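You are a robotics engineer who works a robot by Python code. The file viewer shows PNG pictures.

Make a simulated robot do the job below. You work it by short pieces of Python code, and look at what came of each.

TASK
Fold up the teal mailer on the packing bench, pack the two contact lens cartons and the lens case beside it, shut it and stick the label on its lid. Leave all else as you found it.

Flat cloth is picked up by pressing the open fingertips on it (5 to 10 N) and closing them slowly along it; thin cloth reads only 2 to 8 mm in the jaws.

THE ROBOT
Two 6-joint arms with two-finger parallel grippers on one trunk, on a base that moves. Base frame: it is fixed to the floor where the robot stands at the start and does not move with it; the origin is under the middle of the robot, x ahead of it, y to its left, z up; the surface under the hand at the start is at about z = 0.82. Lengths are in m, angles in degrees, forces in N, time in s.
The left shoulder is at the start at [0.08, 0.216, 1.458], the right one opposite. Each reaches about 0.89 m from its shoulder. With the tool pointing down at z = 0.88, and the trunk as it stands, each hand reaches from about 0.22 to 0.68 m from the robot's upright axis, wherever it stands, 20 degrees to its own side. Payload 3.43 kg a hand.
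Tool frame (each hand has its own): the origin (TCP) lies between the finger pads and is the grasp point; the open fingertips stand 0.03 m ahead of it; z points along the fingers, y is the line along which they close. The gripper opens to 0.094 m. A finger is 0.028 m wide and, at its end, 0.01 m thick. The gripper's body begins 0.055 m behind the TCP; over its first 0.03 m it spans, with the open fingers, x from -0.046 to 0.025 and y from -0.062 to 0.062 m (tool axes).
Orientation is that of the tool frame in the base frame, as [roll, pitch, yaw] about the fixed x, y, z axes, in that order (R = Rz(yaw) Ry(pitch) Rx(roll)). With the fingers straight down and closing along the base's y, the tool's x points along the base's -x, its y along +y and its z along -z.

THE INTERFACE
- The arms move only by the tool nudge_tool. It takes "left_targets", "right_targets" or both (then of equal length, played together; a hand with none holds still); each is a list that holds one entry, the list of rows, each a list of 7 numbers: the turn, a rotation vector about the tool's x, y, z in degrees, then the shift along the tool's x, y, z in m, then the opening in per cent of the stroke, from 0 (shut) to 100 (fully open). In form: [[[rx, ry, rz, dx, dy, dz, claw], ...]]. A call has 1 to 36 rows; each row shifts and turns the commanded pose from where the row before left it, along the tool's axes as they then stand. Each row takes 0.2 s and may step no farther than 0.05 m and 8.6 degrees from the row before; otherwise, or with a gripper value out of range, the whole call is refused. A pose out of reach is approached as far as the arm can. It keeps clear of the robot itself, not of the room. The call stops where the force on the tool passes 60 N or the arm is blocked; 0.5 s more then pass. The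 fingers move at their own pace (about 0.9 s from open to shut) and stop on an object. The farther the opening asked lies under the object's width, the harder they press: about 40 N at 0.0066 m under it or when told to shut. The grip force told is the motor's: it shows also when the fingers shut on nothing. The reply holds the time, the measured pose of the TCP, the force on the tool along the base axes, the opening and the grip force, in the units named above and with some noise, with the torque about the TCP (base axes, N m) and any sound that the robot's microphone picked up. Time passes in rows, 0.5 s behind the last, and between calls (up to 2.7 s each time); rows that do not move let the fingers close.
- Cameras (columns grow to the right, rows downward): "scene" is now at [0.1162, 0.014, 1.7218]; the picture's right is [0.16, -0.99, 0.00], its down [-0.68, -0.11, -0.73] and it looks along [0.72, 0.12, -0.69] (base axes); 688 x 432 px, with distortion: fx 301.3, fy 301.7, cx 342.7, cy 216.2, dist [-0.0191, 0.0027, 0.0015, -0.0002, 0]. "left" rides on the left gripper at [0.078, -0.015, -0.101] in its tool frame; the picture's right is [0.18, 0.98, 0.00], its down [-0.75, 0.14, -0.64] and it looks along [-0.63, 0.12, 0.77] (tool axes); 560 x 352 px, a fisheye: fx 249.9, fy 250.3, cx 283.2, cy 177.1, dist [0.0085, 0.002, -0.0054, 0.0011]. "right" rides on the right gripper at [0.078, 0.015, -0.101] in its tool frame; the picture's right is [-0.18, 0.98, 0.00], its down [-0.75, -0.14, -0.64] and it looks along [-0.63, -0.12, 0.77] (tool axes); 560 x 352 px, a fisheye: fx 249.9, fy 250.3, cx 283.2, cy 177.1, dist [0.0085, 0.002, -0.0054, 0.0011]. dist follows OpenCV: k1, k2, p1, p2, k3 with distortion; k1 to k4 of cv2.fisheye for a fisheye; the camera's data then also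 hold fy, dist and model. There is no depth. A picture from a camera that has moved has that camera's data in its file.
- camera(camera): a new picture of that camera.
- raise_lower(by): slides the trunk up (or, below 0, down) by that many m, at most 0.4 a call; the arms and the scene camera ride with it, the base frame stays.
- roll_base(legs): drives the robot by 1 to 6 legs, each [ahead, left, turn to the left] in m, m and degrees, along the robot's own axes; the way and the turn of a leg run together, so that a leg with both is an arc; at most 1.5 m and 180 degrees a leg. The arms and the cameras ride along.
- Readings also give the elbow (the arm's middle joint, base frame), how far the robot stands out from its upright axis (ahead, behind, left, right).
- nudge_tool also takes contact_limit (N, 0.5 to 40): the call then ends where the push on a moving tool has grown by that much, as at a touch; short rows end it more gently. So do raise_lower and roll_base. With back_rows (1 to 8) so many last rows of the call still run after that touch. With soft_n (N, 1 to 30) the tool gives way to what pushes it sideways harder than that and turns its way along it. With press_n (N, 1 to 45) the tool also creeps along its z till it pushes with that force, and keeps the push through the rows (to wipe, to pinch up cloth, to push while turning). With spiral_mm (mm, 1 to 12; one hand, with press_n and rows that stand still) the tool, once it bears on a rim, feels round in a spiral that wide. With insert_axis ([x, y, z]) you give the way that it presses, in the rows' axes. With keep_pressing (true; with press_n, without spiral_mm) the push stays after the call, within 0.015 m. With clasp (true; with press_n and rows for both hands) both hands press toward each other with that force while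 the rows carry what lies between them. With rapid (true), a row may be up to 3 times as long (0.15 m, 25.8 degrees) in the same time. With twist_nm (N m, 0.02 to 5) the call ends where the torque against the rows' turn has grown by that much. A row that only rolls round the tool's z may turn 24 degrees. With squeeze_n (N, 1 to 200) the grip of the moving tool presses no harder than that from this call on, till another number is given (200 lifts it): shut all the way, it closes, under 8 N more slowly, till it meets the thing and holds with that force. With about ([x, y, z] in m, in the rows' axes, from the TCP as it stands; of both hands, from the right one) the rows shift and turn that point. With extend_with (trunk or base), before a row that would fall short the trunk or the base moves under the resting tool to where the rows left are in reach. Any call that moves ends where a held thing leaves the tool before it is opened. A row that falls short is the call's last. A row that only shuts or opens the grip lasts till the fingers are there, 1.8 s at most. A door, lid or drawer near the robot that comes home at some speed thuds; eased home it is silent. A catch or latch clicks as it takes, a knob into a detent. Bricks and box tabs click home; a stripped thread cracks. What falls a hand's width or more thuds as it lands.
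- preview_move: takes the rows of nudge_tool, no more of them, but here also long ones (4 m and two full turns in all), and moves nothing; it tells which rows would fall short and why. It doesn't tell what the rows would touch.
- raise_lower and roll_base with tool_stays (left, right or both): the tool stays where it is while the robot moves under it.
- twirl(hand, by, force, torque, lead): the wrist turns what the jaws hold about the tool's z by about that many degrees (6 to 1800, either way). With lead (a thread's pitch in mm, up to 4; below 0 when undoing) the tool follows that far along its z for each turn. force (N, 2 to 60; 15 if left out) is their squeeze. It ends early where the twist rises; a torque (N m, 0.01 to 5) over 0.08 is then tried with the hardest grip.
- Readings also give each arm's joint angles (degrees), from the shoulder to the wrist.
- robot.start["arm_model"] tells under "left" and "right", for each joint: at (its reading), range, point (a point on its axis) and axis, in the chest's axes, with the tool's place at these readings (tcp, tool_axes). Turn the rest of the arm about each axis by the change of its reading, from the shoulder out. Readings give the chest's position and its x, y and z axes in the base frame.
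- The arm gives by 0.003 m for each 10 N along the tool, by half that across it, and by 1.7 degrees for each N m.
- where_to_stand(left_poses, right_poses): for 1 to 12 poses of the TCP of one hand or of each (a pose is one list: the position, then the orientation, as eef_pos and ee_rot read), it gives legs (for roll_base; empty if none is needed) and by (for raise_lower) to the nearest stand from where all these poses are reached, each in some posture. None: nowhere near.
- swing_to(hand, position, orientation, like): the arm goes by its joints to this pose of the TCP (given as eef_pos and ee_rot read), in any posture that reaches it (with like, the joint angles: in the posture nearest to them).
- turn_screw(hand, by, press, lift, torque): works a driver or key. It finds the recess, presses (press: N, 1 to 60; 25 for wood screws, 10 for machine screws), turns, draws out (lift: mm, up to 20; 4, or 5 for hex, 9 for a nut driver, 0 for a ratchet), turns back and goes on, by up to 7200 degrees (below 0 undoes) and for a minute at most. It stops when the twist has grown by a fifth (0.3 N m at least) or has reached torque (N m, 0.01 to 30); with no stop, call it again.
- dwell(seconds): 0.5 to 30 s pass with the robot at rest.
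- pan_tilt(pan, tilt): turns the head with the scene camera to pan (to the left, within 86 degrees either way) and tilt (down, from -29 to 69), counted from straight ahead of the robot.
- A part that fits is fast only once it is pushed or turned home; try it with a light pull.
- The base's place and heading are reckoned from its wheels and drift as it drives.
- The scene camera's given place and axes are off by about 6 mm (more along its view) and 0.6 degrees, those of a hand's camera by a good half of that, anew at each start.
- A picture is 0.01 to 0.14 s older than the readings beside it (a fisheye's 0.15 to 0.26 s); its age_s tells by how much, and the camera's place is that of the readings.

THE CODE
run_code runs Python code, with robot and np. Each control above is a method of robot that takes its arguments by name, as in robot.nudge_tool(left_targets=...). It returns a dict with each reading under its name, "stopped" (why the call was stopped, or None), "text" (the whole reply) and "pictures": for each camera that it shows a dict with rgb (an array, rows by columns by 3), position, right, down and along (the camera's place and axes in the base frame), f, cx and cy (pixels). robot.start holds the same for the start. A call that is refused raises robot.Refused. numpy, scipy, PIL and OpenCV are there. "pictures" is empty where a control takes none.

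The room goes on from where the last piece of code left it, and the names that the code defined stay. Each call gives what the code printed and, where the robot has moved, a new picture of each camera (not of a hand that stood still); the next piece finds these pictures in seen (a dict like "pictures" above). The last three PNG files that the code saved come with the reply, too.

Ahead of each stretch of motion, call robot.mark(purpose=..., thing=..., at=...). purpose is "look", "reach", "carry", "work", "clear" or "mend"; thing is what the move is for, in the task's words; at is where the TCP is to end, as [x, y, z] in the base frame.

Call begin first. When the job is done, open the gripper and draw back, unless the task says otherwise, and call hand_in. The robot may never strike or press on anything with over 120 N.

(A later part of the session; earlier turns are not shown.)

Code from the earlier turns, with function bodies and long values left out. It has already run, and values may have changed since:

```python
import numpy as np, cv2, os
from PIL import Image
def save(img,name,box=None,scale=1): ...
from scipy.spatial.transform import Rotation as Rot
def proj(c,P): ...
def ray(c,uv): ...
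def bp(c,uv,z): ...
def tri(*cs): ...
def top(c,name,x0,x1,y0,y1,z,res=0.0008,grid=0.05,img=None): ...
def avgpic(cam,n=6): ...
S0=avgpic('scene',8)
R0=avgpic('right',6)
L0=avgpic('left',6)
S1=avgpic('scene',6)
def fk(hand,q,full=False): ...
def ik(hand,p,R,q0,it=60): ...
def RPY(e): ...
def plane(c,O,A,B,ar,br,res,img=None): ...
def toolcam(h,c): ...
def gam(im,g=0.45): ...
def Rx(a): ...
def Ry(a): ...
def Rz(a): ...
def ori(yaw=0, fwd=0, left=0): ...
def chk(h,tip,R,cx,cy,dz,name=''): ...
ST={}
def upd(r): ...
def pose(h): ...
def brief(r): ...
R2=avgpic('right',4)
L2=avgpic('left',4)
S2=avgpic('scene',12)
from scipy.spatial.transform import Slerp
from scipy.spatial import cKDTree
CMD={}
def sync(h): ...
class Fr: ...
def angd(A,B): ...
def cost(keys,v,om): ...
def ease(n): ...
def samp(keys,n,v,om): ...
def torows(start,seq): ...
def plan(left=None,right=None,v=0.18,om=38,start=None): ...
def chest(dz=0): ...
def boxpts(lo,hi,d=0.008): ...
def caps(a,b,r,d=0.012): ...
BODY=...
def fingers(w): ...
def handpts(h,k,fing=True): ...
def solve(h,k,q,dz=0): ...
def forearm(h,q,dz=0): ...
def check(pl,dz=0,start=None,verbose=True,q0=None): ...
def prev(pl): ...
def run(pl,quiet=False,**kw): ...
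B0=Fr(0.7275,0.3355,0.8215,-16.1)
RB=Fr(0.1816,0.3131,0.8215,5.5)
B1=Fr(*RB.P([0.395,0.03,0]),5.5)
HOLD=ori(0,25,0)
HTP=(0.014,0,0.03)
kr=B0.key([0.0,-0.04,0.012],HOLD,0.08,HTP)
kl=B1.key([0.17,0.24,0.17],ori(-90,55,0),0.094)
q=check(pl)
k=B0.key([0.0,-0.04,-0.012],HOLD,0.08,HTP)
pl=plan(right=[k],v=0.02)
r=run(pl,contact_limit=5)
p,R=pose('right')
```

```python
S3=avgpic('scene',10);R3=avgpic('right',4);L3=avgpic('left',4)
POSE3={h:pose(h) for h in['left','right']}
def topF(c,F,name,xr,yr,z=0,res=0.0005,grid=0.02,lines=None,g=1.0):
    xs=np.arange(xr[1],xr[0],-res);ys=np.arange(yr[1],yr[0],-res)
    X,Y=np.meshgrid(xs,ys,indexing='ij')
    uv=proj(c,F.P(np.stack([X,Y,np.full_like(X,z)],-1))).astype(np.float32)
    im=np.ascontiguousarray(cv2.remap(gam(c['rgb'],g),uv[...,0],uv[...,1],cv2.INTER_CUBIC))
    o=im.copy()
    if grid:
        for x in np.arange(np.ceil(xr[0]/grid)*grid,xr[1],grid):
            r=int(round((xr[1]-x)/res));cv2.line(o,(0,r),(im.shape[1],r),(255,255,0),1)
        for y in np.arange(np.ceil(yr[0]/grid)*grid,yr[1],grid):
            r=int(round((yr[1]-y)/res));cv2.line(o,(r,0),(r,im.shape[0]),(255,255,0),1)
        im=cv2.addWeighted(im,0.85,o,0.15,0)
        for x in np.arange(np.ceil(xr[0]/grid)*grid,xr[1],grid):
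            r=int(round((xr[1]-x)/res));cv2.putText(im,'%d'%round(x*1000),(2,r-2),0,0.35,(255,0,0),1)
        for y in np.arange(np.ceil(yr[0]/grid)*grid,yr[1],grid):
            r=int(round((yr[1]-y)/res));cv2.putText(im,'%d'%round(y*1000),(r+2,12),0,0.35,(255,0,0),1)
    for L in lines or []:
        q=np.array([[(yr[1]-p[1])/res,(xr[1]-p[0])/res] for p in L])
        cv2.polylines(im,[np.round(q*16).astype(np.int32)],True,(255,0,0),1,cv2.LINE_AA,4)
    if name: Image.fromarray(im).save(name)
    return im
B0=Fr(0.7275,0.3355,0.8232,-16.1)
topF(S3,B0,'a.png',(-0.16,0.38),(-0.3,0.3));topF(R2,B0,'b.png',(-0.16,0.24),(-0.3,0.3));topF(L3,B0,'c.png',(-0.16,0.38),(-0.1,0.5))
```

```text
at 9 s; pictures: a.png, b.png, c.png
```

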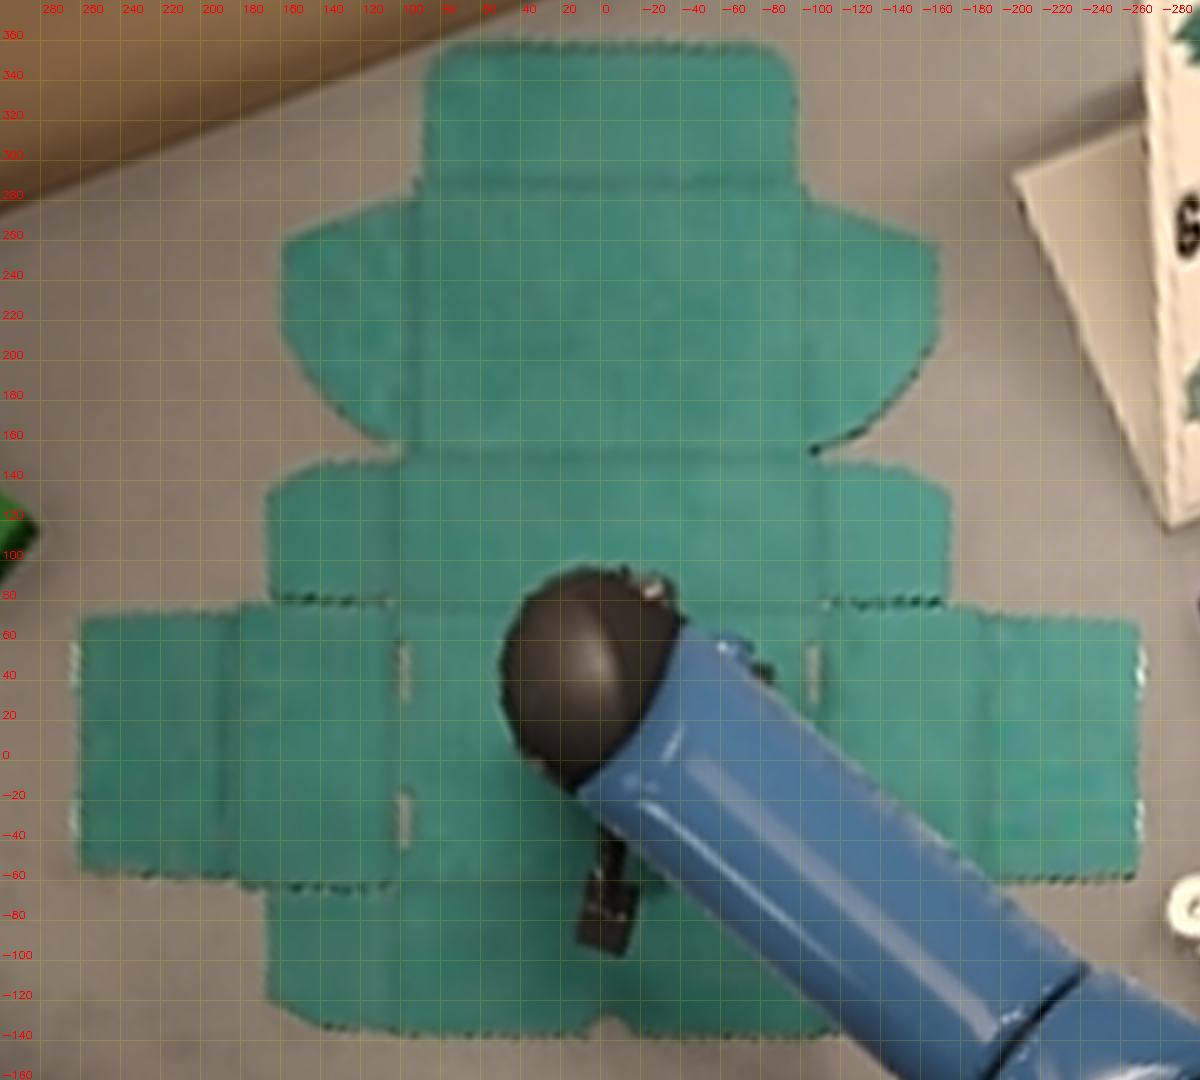

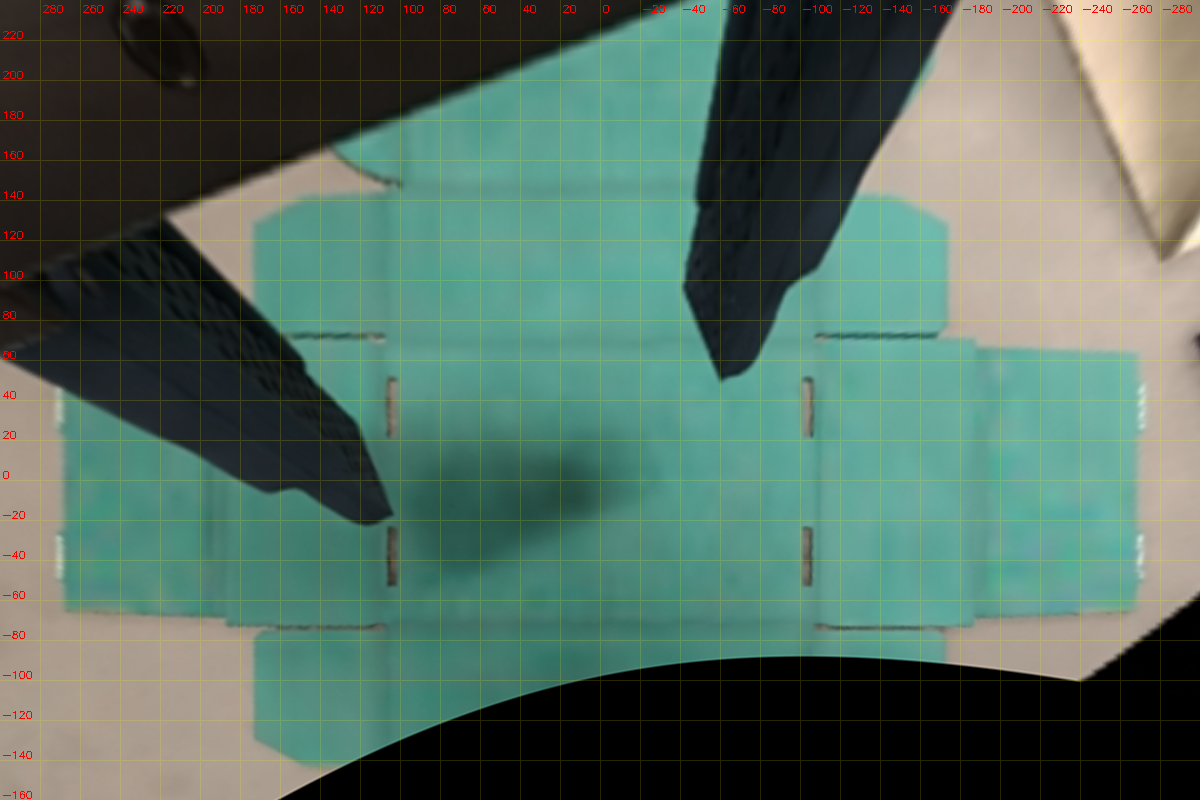

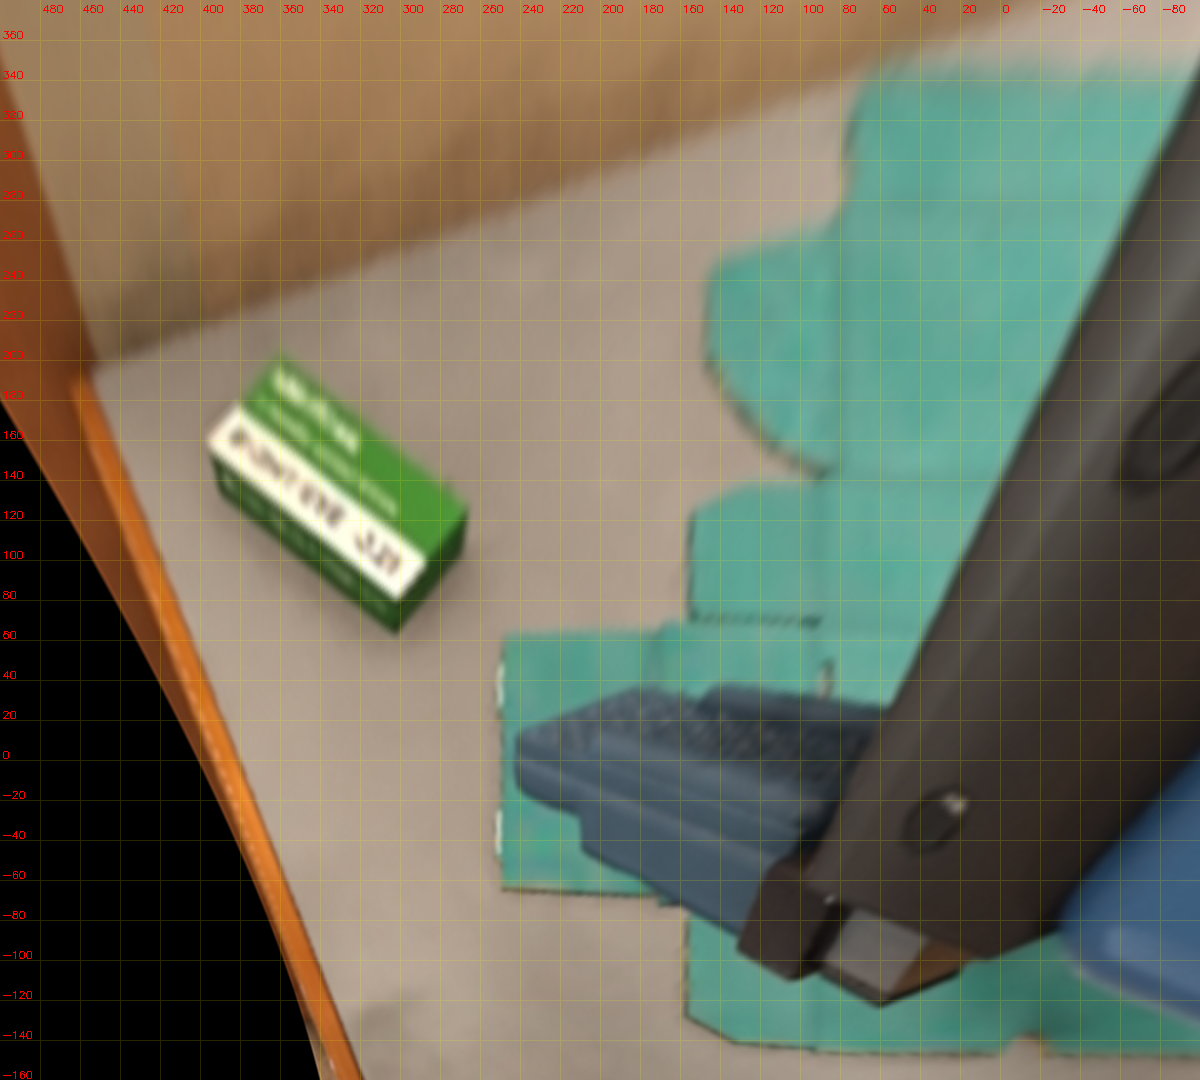

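```python
def zoom(c,uv,r=14,s=12,marks=None,g=0.5):
    u,v=int(round(uv[0])),int(round(uv[1]))
    im=cv2.resize(gam(c['rgb'],g)[v-r:v+r+1,u-r:u+r+1],None,fx=s,fy=s,interpolation=cv2.INTER_CUBIC)
    for t in range(-r,r+1):
        if (u+t)%5==0: cv2.putText(im,str(u+t),(int((t+r+.5)*s)-10,10),0,0.35,(255,0,0),1);cv2.line(im,(int((t+r+.5)*s),12),(int((t+r+.5)*s),20),(255,0,0))
        if (v+t)%5==0: cv2.putText(im,str(v+t),(10,int((t+r+.5)*s)+3),0,0.35,(255,0,0),1);cv2.line(im,(0,int((t+r+.5)*s)),(8,int((t+r+.5)*s)),(255,0,0))
    for m in marks if marks is not None else []:
        cv2.drawMarker(im,(int((m[0]-u+r+.5)*s),int((m[1]-v+r+.5)*s)),(255,255,0),cv2.MARKER_CROSS,10,1)
    return im
def tipc(w): return np.array([[.014,w/2,.03],[-.014,w/2,.03],[.014,-w/2,.03],[-.014,-w/2,.03]])
rows=[]
for h,c,w in[('right',R2,.094),('right',R3,.08),('left',L3,.094)]:
    uv=proj(toolcam(h,c),tipc(w));print(h,uv.round(1).tolist())
    rows.append(np.hstack([zoom(c,x,marks=uv) for x in uv]))
Image.fromarray(np.vstack(rows)).save('a.png')
for h,c in[('right',R3),('left',L3)]:
    p,R=POSE3[h];print(h,R.T@(c['position']-p),R.T@c['right'],R.T@c['along'])
```

```text
right [[360.0, 109.5], [360.6, 148.7], [206.3, 135.0], [220.6, 169.8]]
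right [[348.4, 110.9], [350.2, 150.2], [216.5, 132.9], [230.2, 168.3]]
left [[361.4, 133.0], [346.7, 168.4], [205.6, 106.4], [204.8, 146.4]]
right [ 0.0776  0.0136 -0.1004] [-0.1859  0.9826  0.0013] [-0.6297 -0.1202  0.7675]
left [ 0.0791 -0.014  -0.101 ] [0.1854 0.9827 0.0017] [-0.631   0.1178  0.7668]
at 9 s; pictures: a.png
```

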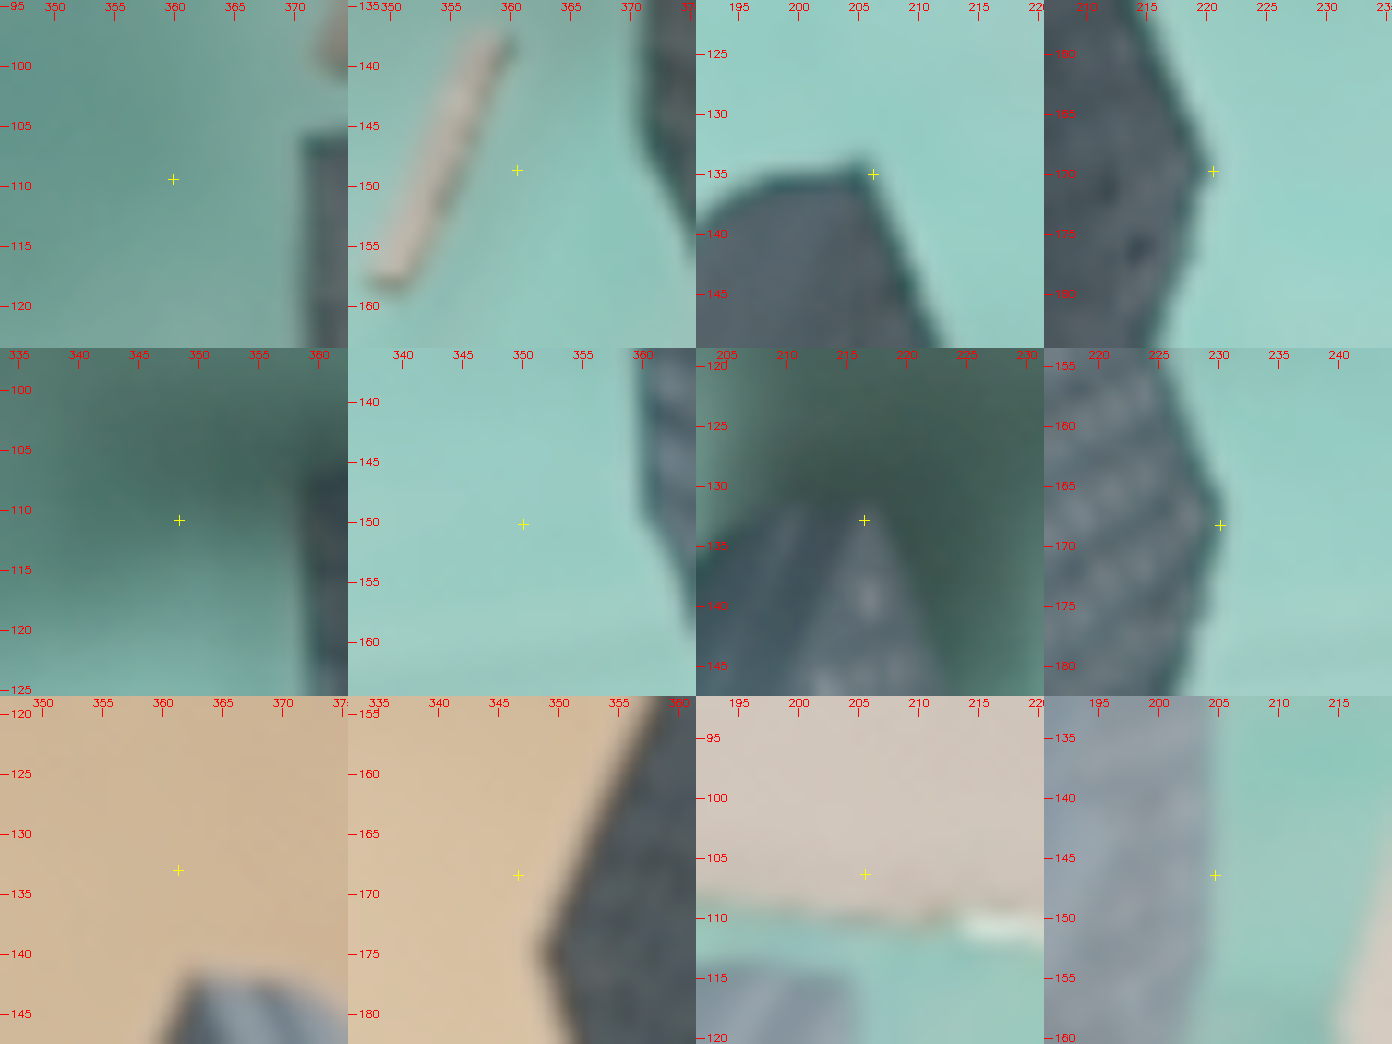

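```python
for i in range(3):
    c=robot.camera(camera='right')['pictures']['right'];print(c['position'],c['along'])
from scipy.optimize import least_squares
from matplotlib import pyplot as plt
```

```text
[0.6117 0.3409 0.9145] [ 0.826  -0.3651 -0.4295]
[0.6117 0.3409 0.9145] [ 0.826  -0.3651 -0.4295]
[0.6117 0.3409 0.9145] [ 0.826  -0.3651 -0.4295]
Traceback (most recent call last):
  File "code14", line 5, in <module>
    from matplotlib import pyplot as plt
ModuleNotFoundError: No module named 'matplotlib'
at 9 s; pictures: none, as the robot has not moved
```

```python
from scipy.optimize import least_squares
from scipy import ndimage as ndi
CAL={k:np.zeros(6) for k in['scene','left','right']}
def cal(c,name,x=None):
    x=CAL[name] if x is None else x
    M=np.stack([c['right'],c['down'],c['along']],1);M=Rot.from_matrix(M).as_matrix()
    d=dict(c);d['position']=c['position']+M@x[:3];M=M@Rot.from_rotvec(x[3:]).as_matrix()
    d['right'],d['down'],d['along']=M.T;return d
DN=['fx','bx','lx','tx','ey','sy','ix0','ix1','ox','ty','dy','sl_y','sl_w','sl0','sl1','oy']
D0=dict(fx=.145,bx=.143,lx=.283,tx=.352,ey=.171,sy=.266,ix0=.067,ix1=.064,ox=.0715,ty=.094,dy=.165,sl_y=.1025,sl_w=.002,sl0=.022,sl1=.051,oy=.184)
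def segs(D):
    # (a,b,outward normal) of straight outline pieces, left half
    s=[((-D['fx'],.02),(-D['fx'],.10),(-1,0)),((-.122,D['ey']),(-.085,D['ey']),(0,1)),((.085,D['ey']),(.122,D['ey']),(0,1)),
       ((-D['ix0'],.198),(-D['ix1'],.26),(-1,0)),((D['ix0'],.198),(D['ix1'],.26),(1,0)),((-.018,D['sy']),(.018,D['sy']),(0,1)),
       ((D['bx'],.125),(D['bx'],.142),(1,0)),((-D['bx'],.112),(-D['bx'],.142),(-1,0)),((.215,D['dy']),(.245,D['dy']),(0,1)),((.292,D['ty']),(.33,D['ty']),(0,1)),((D['tx'],0.003),(D['tx'],.07),(1,0))]
    o=[]
    for a,b,n in s:
        for m in(1,-1):
            for t in np.linspace(0,1,6): o.append([a[0]+(b[0]-a[0])*t,m*(a[1]+(b[1]-a[1])*t),n[0],m*n[1]])
    return np.array(o)
def findedges(c,P,N,rng=6):
    # P,N: 3D points and outward normals; returns edge pixel, pixel normal, ok
    im=c['rgb'].astype(float);uv=proj(c,P);u2=proj(c,P+N*0.002)-uv
    T=np.cross(N,[0,0,1.]);tt=proj(c,P+T*0.002)-uv;tt/=np.linalg.norm(tt,axis=1)[:,None]
    n=np.c_[-tt[:,1],tt[:,0]];n*=np.sign((n*u2).sum(1))[:,None]
    s=np.arange(-rng-3,rng+3.01,0.25);E=np.zeros_like(uv);ok=np.zeros(len(P),bool)
    for i in range(len(P)):
        q=uv[i]+s[:,None]*n[i]
        if q.min()<3 or q[:,0].max()>im.shape[1]-4 or q[:,1].max()>im.shape[0]-4: continue
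        v=np.mean([np.stack([ndi.map_coordinates(im[...,k],[(q+o*tt[i])[:,1],(q+o*tt[i])[:,0]],order=1) for k in range(3)],1) for o in(-1,0,1)],0)
        a=v[:6].mean(0);b=v[-6:].mean(0)
        if not(a[1]-a[0]>35 and a[1]>80 and b[0]>95 and 0<b[0]-b[1]<30 and b[1]-b[2]<30): continue
        t=v[:,1]-v[:,0];th=(t[:6].mean()+t[-6:].mean())/2;j=np.where((t[:-1]>th)&(t[1:]<=th))[0]
        if len(j)!=1: continue
        j=j[0];ss=s[j]+0.25*(t[j]-th)/(t[j]-t[j+1])
        if abs(ss)>rng: continue
        E[i]=uv[i]+ss*n[i];ok[i]=True
    return E,n,ok
def slotc(D): return np.array([[sx*(D['sl0']+D['sl1'])/2,sy*D['sl_y'],0] for sx in(1,-1) for sy in(1,-1)])
def findslots(c,F,D):
    out=[]
    for i,p in enumerate(slotc(D)):
        im=topF(c,F,None,(p[0]-.026,p[0]+.026),(p[1]-.012,p[1]+.012),grid=0).astype(float)
        t=im[...,1]-im[...,0];m=np.median(t)
        if (t>m*.6).mean()<.8 or m<25 or (im[...,1]<20).mean()>.02: continue
        lab,n=ndi.label(t<m*.5)
        if n==0: continue
        k=np.argmax(np.bincount(lab.ravel())[1:])+1;ys,xs=np.where(lab==k)
        if not 40<np.ptp(ys)<70: continue
        q=[p[0]+.026-(ys.min()+ys.max())/2*.0005,p[1]+.012-xs.mean()*.0005,0]
        out.append((i,proj(c,F.P(q))))
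    return out
TIPS=[('right',.094,[(370.6,105.6),(371,146),(206.2,133.5),(220.1,170)],R0),('right',.08,[(358.5,106.5),(360,148),(216.8,131),(230.3,168)],R0),('left',.094,[(362.3,141.3),(348.2,175),(205.2,114.2),(204.5,152.5)],L0)]
def nomcam(h):
    s=-1 if h=='left' else 1;d=dict(R0 if h=='right' else L0)
    d['position']=np.array([.0783,s*.0143,-.1005]);d['right']=np.array([-s*.185,.9827,0]);d['along']=np.array([-.6305,-s*.1187,.767]);d['down']=np.cross(d['along'],d['right']);return d
VIEWS=[('scene',S3),('scene',S2),('right',R2),('right',R3),('left',L2),('left',L3)]
def unpack(x): return {k:x[6*i:6*i+6] for i,k in enumerate(['scene','left','right'])},Fr(x[18],x[19],0.8232,x[20]),dict(zip(DN,x[21:]))
x0=np.r_[np.zeros(18),.7275,.3355,-16.1,[D0[k] for k in DN]];x=x0.copy()
sig=np.r_[np.tile([.005,.005,.008,.008,.008,.008],1),np.tile([.003,.003,.005,.005,.005,.005],2),.05,.05,5,np.full(len(DN),.004)]
for it in range(4):
    C,F,D=unpack(x);obs=[]
    for n,c in VIEWS:
        cc=cal(c,n,C[n]);s=segs(D);E,N,ok=findedges(cc,F.P(np.c_[s[:,:2],0*s[:,0]]),np.c_[s[:,2:],0*s[:,0]]@F.R.T,[12,8,4,3][it] if n!='scene' else 4)
        obs.append((E,N,ok,findslots(cc,F,D) if n!='scene' else []))
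    def res(x,split=False):
        C,F,D=unpack(x);r=[];s=segs(D);P=F.P(np.c_[s[:,:2],0*s[:,0]])
        for (n,c),(E,N,ok,sl) in zip(VIEWS,obs):
            cc=cal(c,n,C[n]);r.append(np.r_[((proj(cc,P)-E)*N).sum(1)[ok]/(0.7 if n=='scene' else 1.5),np.ravel([proj(cc,F.P(slotc(D)[i]))-uv for i,uv in sl])])
        for h,w,uv,_ in TIPS: r.append((proj(cal(nomcam(h),h,C[h]),tipc(w))-uv).ravel()/1.0)
        r.append((x-x0)/sig)
        return r if split else np.concatenate(r)
    x=least_squares(res,x,loss='soft_l1',x_scale=sig).x
    print([(len(a),round(float(np.sqrt(np.mean(a**2))),2)) for a in res(x,True)],[len(o[3]) for o in obs])
C,F,D=unpack(x);print(C,F,{k:round(v,4) for k,v in D.items()})
```

```text
[(107, 0.32), (96, 0.41), (55, 0.93), (33, 2.51), (29, 0.75), (38, 1.99), (8, 1.36), (8, 1.29), (8, 0.83), (37, 0.8)] [0, 0, 3, 2, 1, 0]
[(106, 0.3), (95, 0.26), (59, 0.85), (34, 2.33), (32, 0.7), (40, 1.76), (8, 1.54), (8, 1.46), (8, 0.75), (37, 0.77)] [0, 0, 4, 2, 2, 0]
[(106, 0.28), (95, 0.26), (67, 0.98), (39, 2.13), (40, 0.73), (48, 0.76), (8, 1.39), (8, 1.34), (8, 0.83), (37, 0.93)] [0, 0, 4, 2, 2, 0]
[(105, 0.28), (96, 0.3), (67, 0.92), (32, 2.35), (45, 0.76), (53, 0.66), (8, 1.12), (8, 1.1), (8, 0.82), (37, 0.95)] [0, 0, 4, 2, 2, 0]
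{'scene': array([-0.0018,  0.0024,  0.009 , -0.0058, -0.0005, -0.0007]), 'left': array([ 0.0016, -0.0033,  0.0016,  0.0068, -0.007 , -0.0033]), 'right': array([-0.0031,  0.0011,  0.0085,  0.0154, -0.0048,  0.0043])} Fr(0.7242,0.3311,0.8232,-16.24) {'fx': np.float64(0.1423), 'bx': np.float64(0.139), 'lx': np.float64(0.283), 'tx': np.float64(0.3443), 'ey': np.float64(0.1681), 'sy': np.float64(0.2606), 'ix0': np.float64(0.0651), 'ix1': np.float64(0.0606), 'ox': np.float64(0.0715), 'ty': np.float64(0.091), 'dy': np.float64(0.1611), 'sl_y': np.float64(0.1019), 'sl_w': np.float64(0.002), 'sl0': np.float64(0.0218), 'sl1': np.float64(0.0508), 'oy': np.float64(0.184)}
at 9 s; pictures: none, as the robot has not moved
```

```python
def unpack(x): return {k:x[6*i:6*i+6] for i,k in enumerate(['scene','left','right'])},Fr(x[18],x[19],x[-1],x[20]),dict(zip(DN,x[21:-1]))
x0=np.r_[x0,0.8232];x=np.r_[x,0.8232];sig=np.r_[sig,0.002]
for it in range(3):
    C,F,D=unpack(x);obs=[]
    for n,c in VIEWS:
        cc=cal(c,n,C[n]);s=segs(D);E,N,ok=findedges(cc,F.P(np.c_[s[:,:2],0*s[:,0]]),np.c_[s[:,2:],0*s[:,0]]@F.R.T,4)
        obs.append((E,N,ok,findslots(cc,F,D) if n!='scene' else []))
    x=least_squares(res,x,loss='soft_l1',x_scale=sig).x
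    print([(len(a),round(float(np.sqrt(np.mean(a**2))),2)) for a in res(x,True)],[len(o[3]) for o in obs])
C,F,D=unpack(x);print(C,F,{k:round(float(v),4) for k,v in D.items()})
print(res(x,True)[3].round(1))
CAL.update(C);B0=F
a=topF(cal(R3,'right'),B0,'a.png',(-0.1,0.2),(-0.28,0.28),res=0.0004);topF(cal(R2,'right'),B0,'b.png',(-0.15,0.2),(-0.28,0.28),res=0.0004);topF(cal(S3,'scene'),B0,'c.png',(-0.16,0.38),(-0.3,0.3))
```

```text
[(105, 0.28), (96, 0.3), (66, 0.93), (31, 2.21), (39, 0.62), (46, 0.81), (8, 1.06), (8, 1.06), (8, 0.82), (38, 0.86)] [0, 0, 4, 2, 1, 0]
[(106, 0.26), (96, 0.27), (66, 1.11), (39, 1.9), (39, 0.63), (50, 0.79), (8, 1.13), (8, 1.14), (8, 0.88), (38, 0.91)] [0, 0, 4, 2, 1, 0]
[(106, 0.25), (96, 0.27), (67, 1.08), (39, 1.92), (39, 0.61), (49, 0.81), (8, 1.14), (8, 1.14), (8, 0.87), (38, 0.9)] [0, 0, 4, 2, 1, 0]
{'scene': array([-0.0017,  0.0029,  0.0041, -0.0051,  0.0013,  0.0023]), 'left': array([ 0.0016, -0.0031,  0.0019,  0.0089, -0.0073, -0.0012]), 'right': array([-0.0027,  0.0009,  0.0088,  0.0151, -0.0087,  0.0055])} Fr(0.7254,0.3293,0.8208,-16.47) {'fx': 0.1432, 'bx': 0.14, 'lx': 0.283, 'tx': 0.3475, 'ey': 0.1693, 'sy': 0.2627, 'ix0': 0.0659, 'ix1': 0.0618, 'ox': 0.0715, 'ty': 0.0918, 'dy': 0.1625, 'sl_y': 0.1036, 'sl_w': 0.002, 'sl0': 0.0223, 'sl1': 0.0513, 'oy': 0.184}
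[ 1.7  1.9  1.9  2.   2.   2.  -0.4 -0.7 -0.8 -0.2 -0.3 -0.5 -0.5 -0.6  0.4 -0.   0.1 -0.  -0.1 -0.2 -2.2 -1.9 -2.1 -2.1 -1.9 -1.9  0.6  0.6  0.6  0.7  0.8
  1.1 -0.9 -0.9 -0.7  7.1 -1.1  4.8 -3.7]
at 9 s; pictures: a.png, b.png, c.png
```

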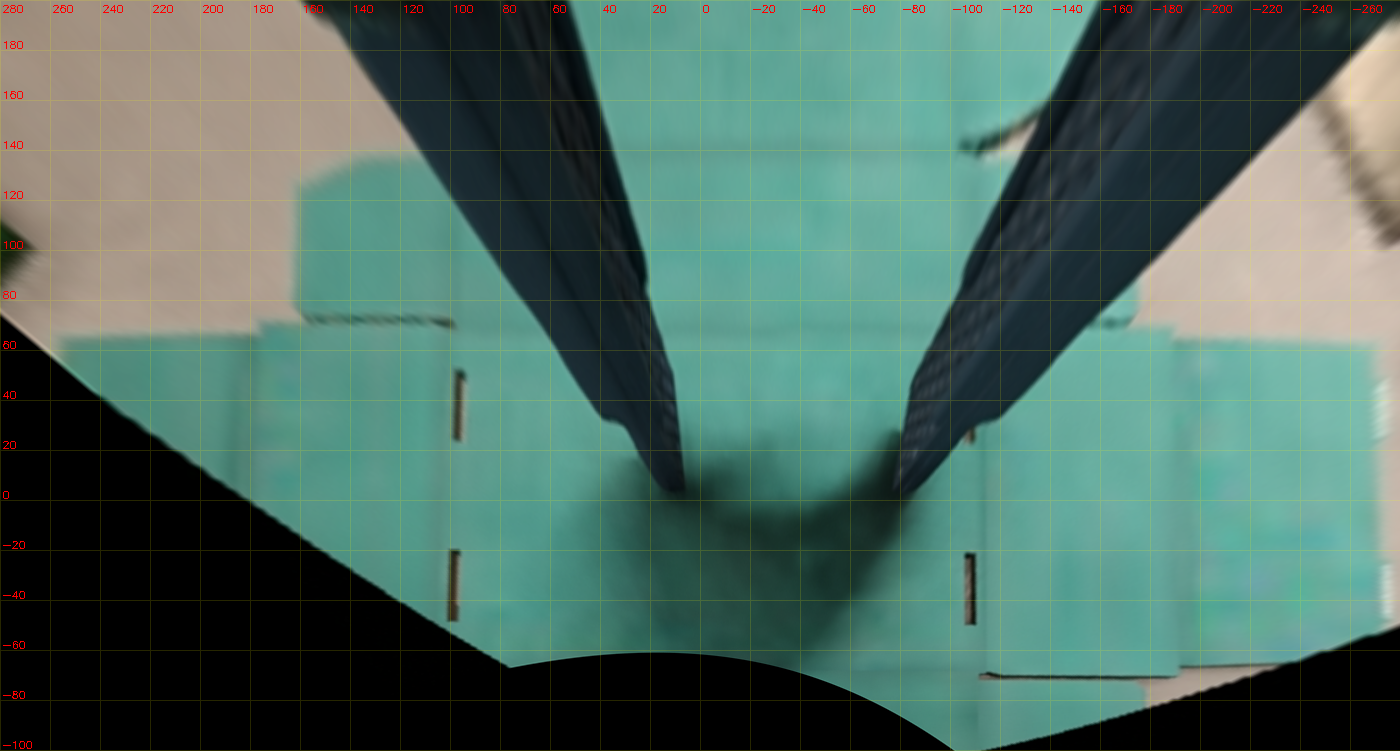

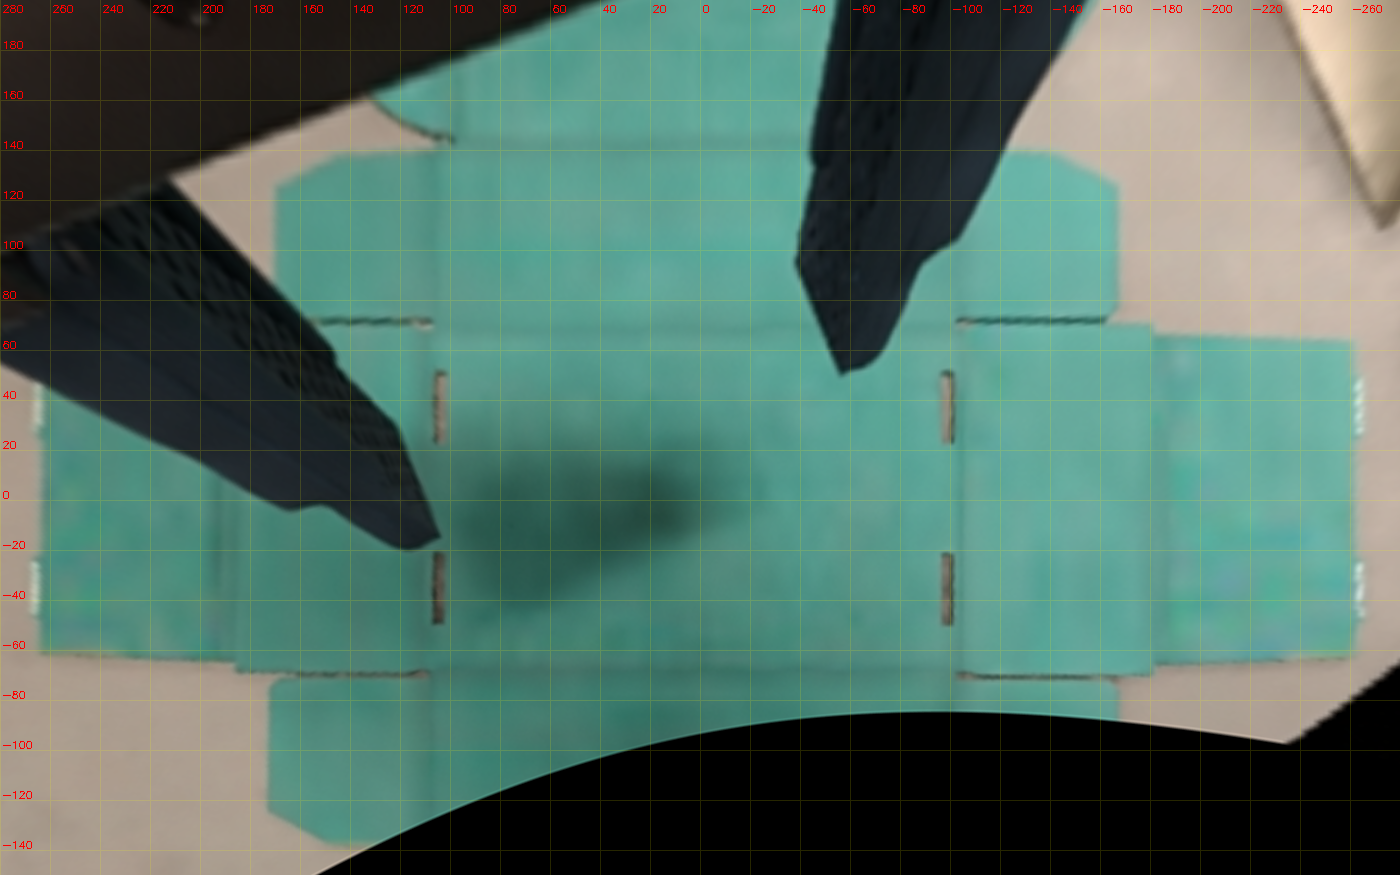

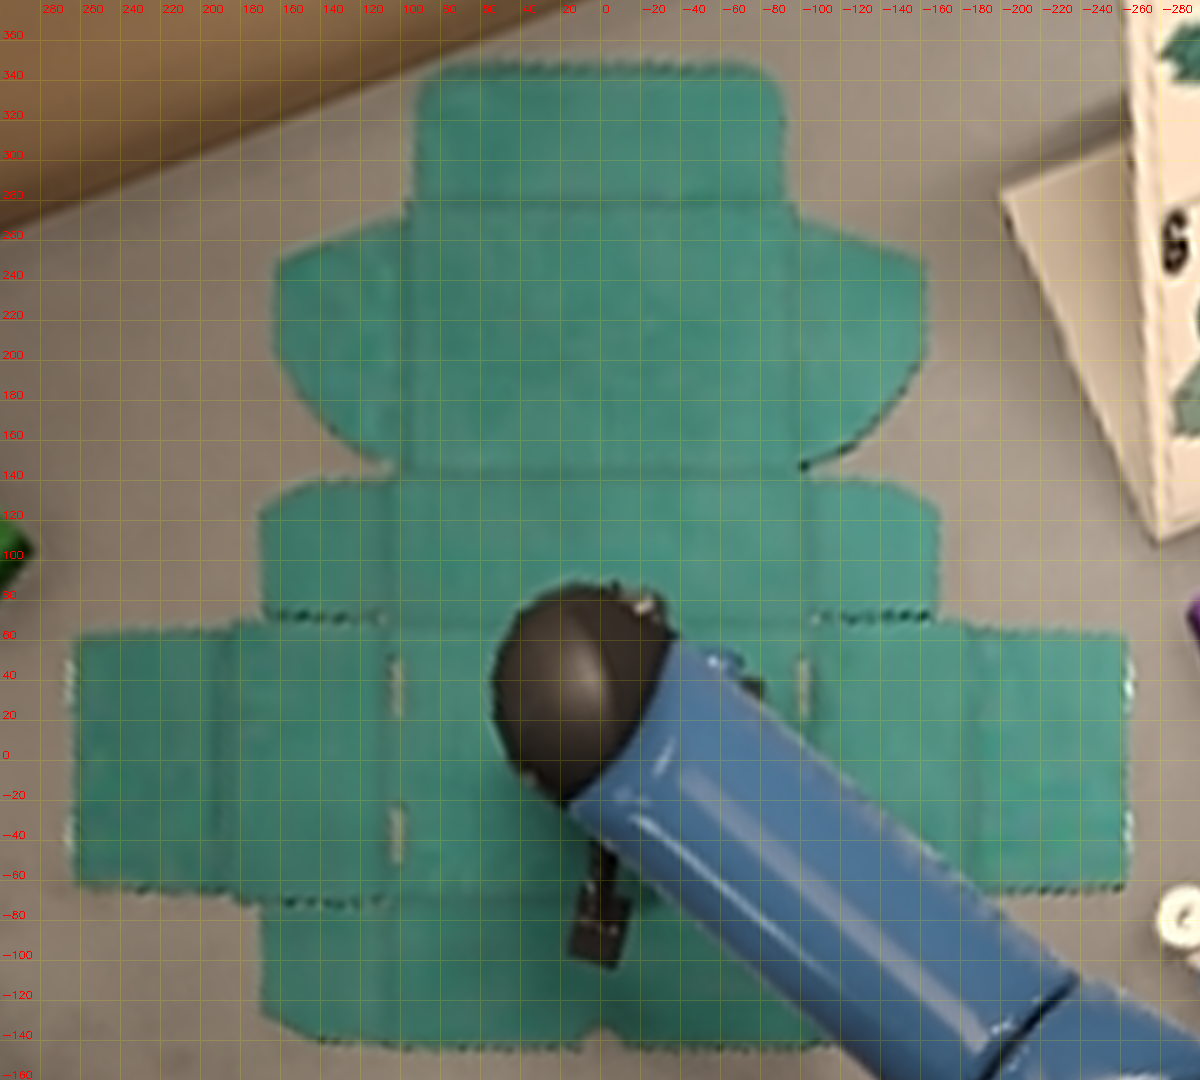

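```python
VIEWS=[('scene',S3,0),('right',R3,0),('left',L3,0),('scene',S0,1),('scene',S1,1),('right',R0,1),('left',L0,1),('right',R2,2),('left',L2,3)]
def unpack(x): return {k:x[6*i:6*i+6] for i,k in enumerate(['scene','left','right'])},[Fr(x[19+3*g],x[20+3*g],x[18],x[21+3*g]) for g in range(4)],dict(zip(DN,x[31:]))
x0=np.r_[np.zeros(18),.8232,np.tile([.7254,.3293,-16.3],4),[D0[k] for k in DN]]
x=np.r_[x[:18],.822,np.tile([.7254,.3293,-16.3],4),[D[k] for k in DN]]
sig=np.r_[[.005,.005,.008,.008,.008,.008],np.tile([.003,.003,.005,.005,.005,.005],2),.0015,np.tile([.05,.05,5],4),np.full(len(DN),.004)]
def res(x,split=False):
    C,Fs,D=unpack(x);r=[];s=segs(D)
    for (n,c,g),(E,N,ok,sl) in zip(VIEWS,obs):
        F=Fs[g];P=F.P(np.c_[s[:,:2],0*s[:,0]])
        cc=cal(c,n,C[n]);r.append(np.r_[((proj(cc,P)-E)*N).sum(1)[ok]/(0.7 if n=='scene' else 1.5),np.ravel([proj(cc,F.P(slotc(D)[i]))-uv for i,uv in sl])])
    for h,w,uv,_ in TIPS: r.append((proj(cal(nomcam(h),h,C[h]),tipc(w))-uv).ravel()/1.0)
    r.append((x-x0)/sig)
    return r if split else np.concatenate(r)
for it in range(4):
    C,Fs,D=unpack(x);obs=[]
    for n,c,g in VIEWS:
        F=Fs[g];cc=cal(c,n,C[n]);s=segs(D);E,N,ok=findedges(cc,F.P(np.c_[s[:,:2],0*s[:,0]]),np.c_[s[:,2:],0*s[:,0]]@F.R.T,[7,5,4,4][it] if n!='scene' else 3)
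        obs.append((E,N,ok,findslots(cc,F,D) if n!='scene' else []))
    x=least_squares(res,x,loss='soft_l1',x_scale=sig).x
    print([(len(a),round(float(np.sqrt(np.mean(a**2))),2)) for a in res(x,True)],[len(o[3]) for o in obs])
C,Fs,D=unpack(x);print(C,Fs,{k:round(float(v),4) for k,v in D.items()})
CAL.update(C);B0=Fs[0]
a=topF(cal(R3,'right'),B0,'a.png',(-0.1,0.2),(-0.28,0.28),res=0.0004);topF(cal(R2,'right'),Fs[2],'b.png',(-0.15,0.2),(-0.28,0.28),res=0.0004);topF(cal(S3,'scene'),B0,'c.png',(-0.16,0.38),(-0.3,0.3))
```

```text
[(108, 0.26), (34, 0.29), (39, 0.59), (123, 0.28), (119, 0.31), (39, 0.6), (6, 0.22), (61, 0.34), (31, 0.16), (8, 0.94), (8, 0.88), (8, 0.61), (47, 0.57)] [0, 2, 0, 0, 0, 1, 0, 4, 1]
[(108, 0.24), (37, 0.29), (50, 0.28), (120, 0.24), (116, 0.25), (52, 0.32), (16, 0.38), (64, 0.27), (38, 0.16), (8, 0.96), (8, 0.9), (8, 0.62), (47, 0.55)] [0, 2, 0, 0, 0, 1, 0, 3, 1]
[(108, 0.24), (39, 0.28), (51, 0.27), (119, 0.24), (116, 0.25), (52, 0.32), (16, 0.37), (64, 0.27), (40, 0.16), (8, 0.96), (8, 0.9), (8, 0.62), (47, 0.55)] [0, 2, 0, 0, 0, 1, 0, 3, 1]
[(108, 0.24), (39, 0.28), (51, 0.27), (119, 0.24), (116, 0.25), (52, 0.32), (16, 0.37), (64, 0.27), (40, 0.16), (8, 0.96), (8, 0.9), (8, 0.62), (47, 0.55)] [0, 2, 0, 0, 0, 1, 0, 3, 1]
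{'scene': array([ 0.0032,  0.0022, -0.0008, -0.0072,  0.0013,  0.0023]), 'left': array([ 0.0006, -0.0043,  0.0022, -0.0016, -0.0018, -0.0038]), 'right': array([-0.0036, -0.0006,  0.0082,  0.0004, -0.0012,  0.0056])} [Fr(0.7241,0.3242,0.8217,-16.43), Fr(0.7219,0.3222,0.8217,-16.64), Fr(0.7291,0.3327,0.8217,-16.43), Fr(0.7282,0.3351,0.8217,-16.12)] {'fx': 0.1431, 'bx': 0.1402, 'lx': 0.283, 'tx': 0.3481, 'ey': 0.1697, 'sy': 0.2633, 'ix0': 0.0661, 'ix1': 0.0623, 'ox': 0.0715, 'ty': 0.0923, 'dy': 0.1628, 'sl_y': 0.1016, 'sl_w': 0.002, 'sl0': 0.0218, 'sl1': 0.0508, 'oy': 0.184}
at 9 s; pictures: a.png, b.png, c.png
```

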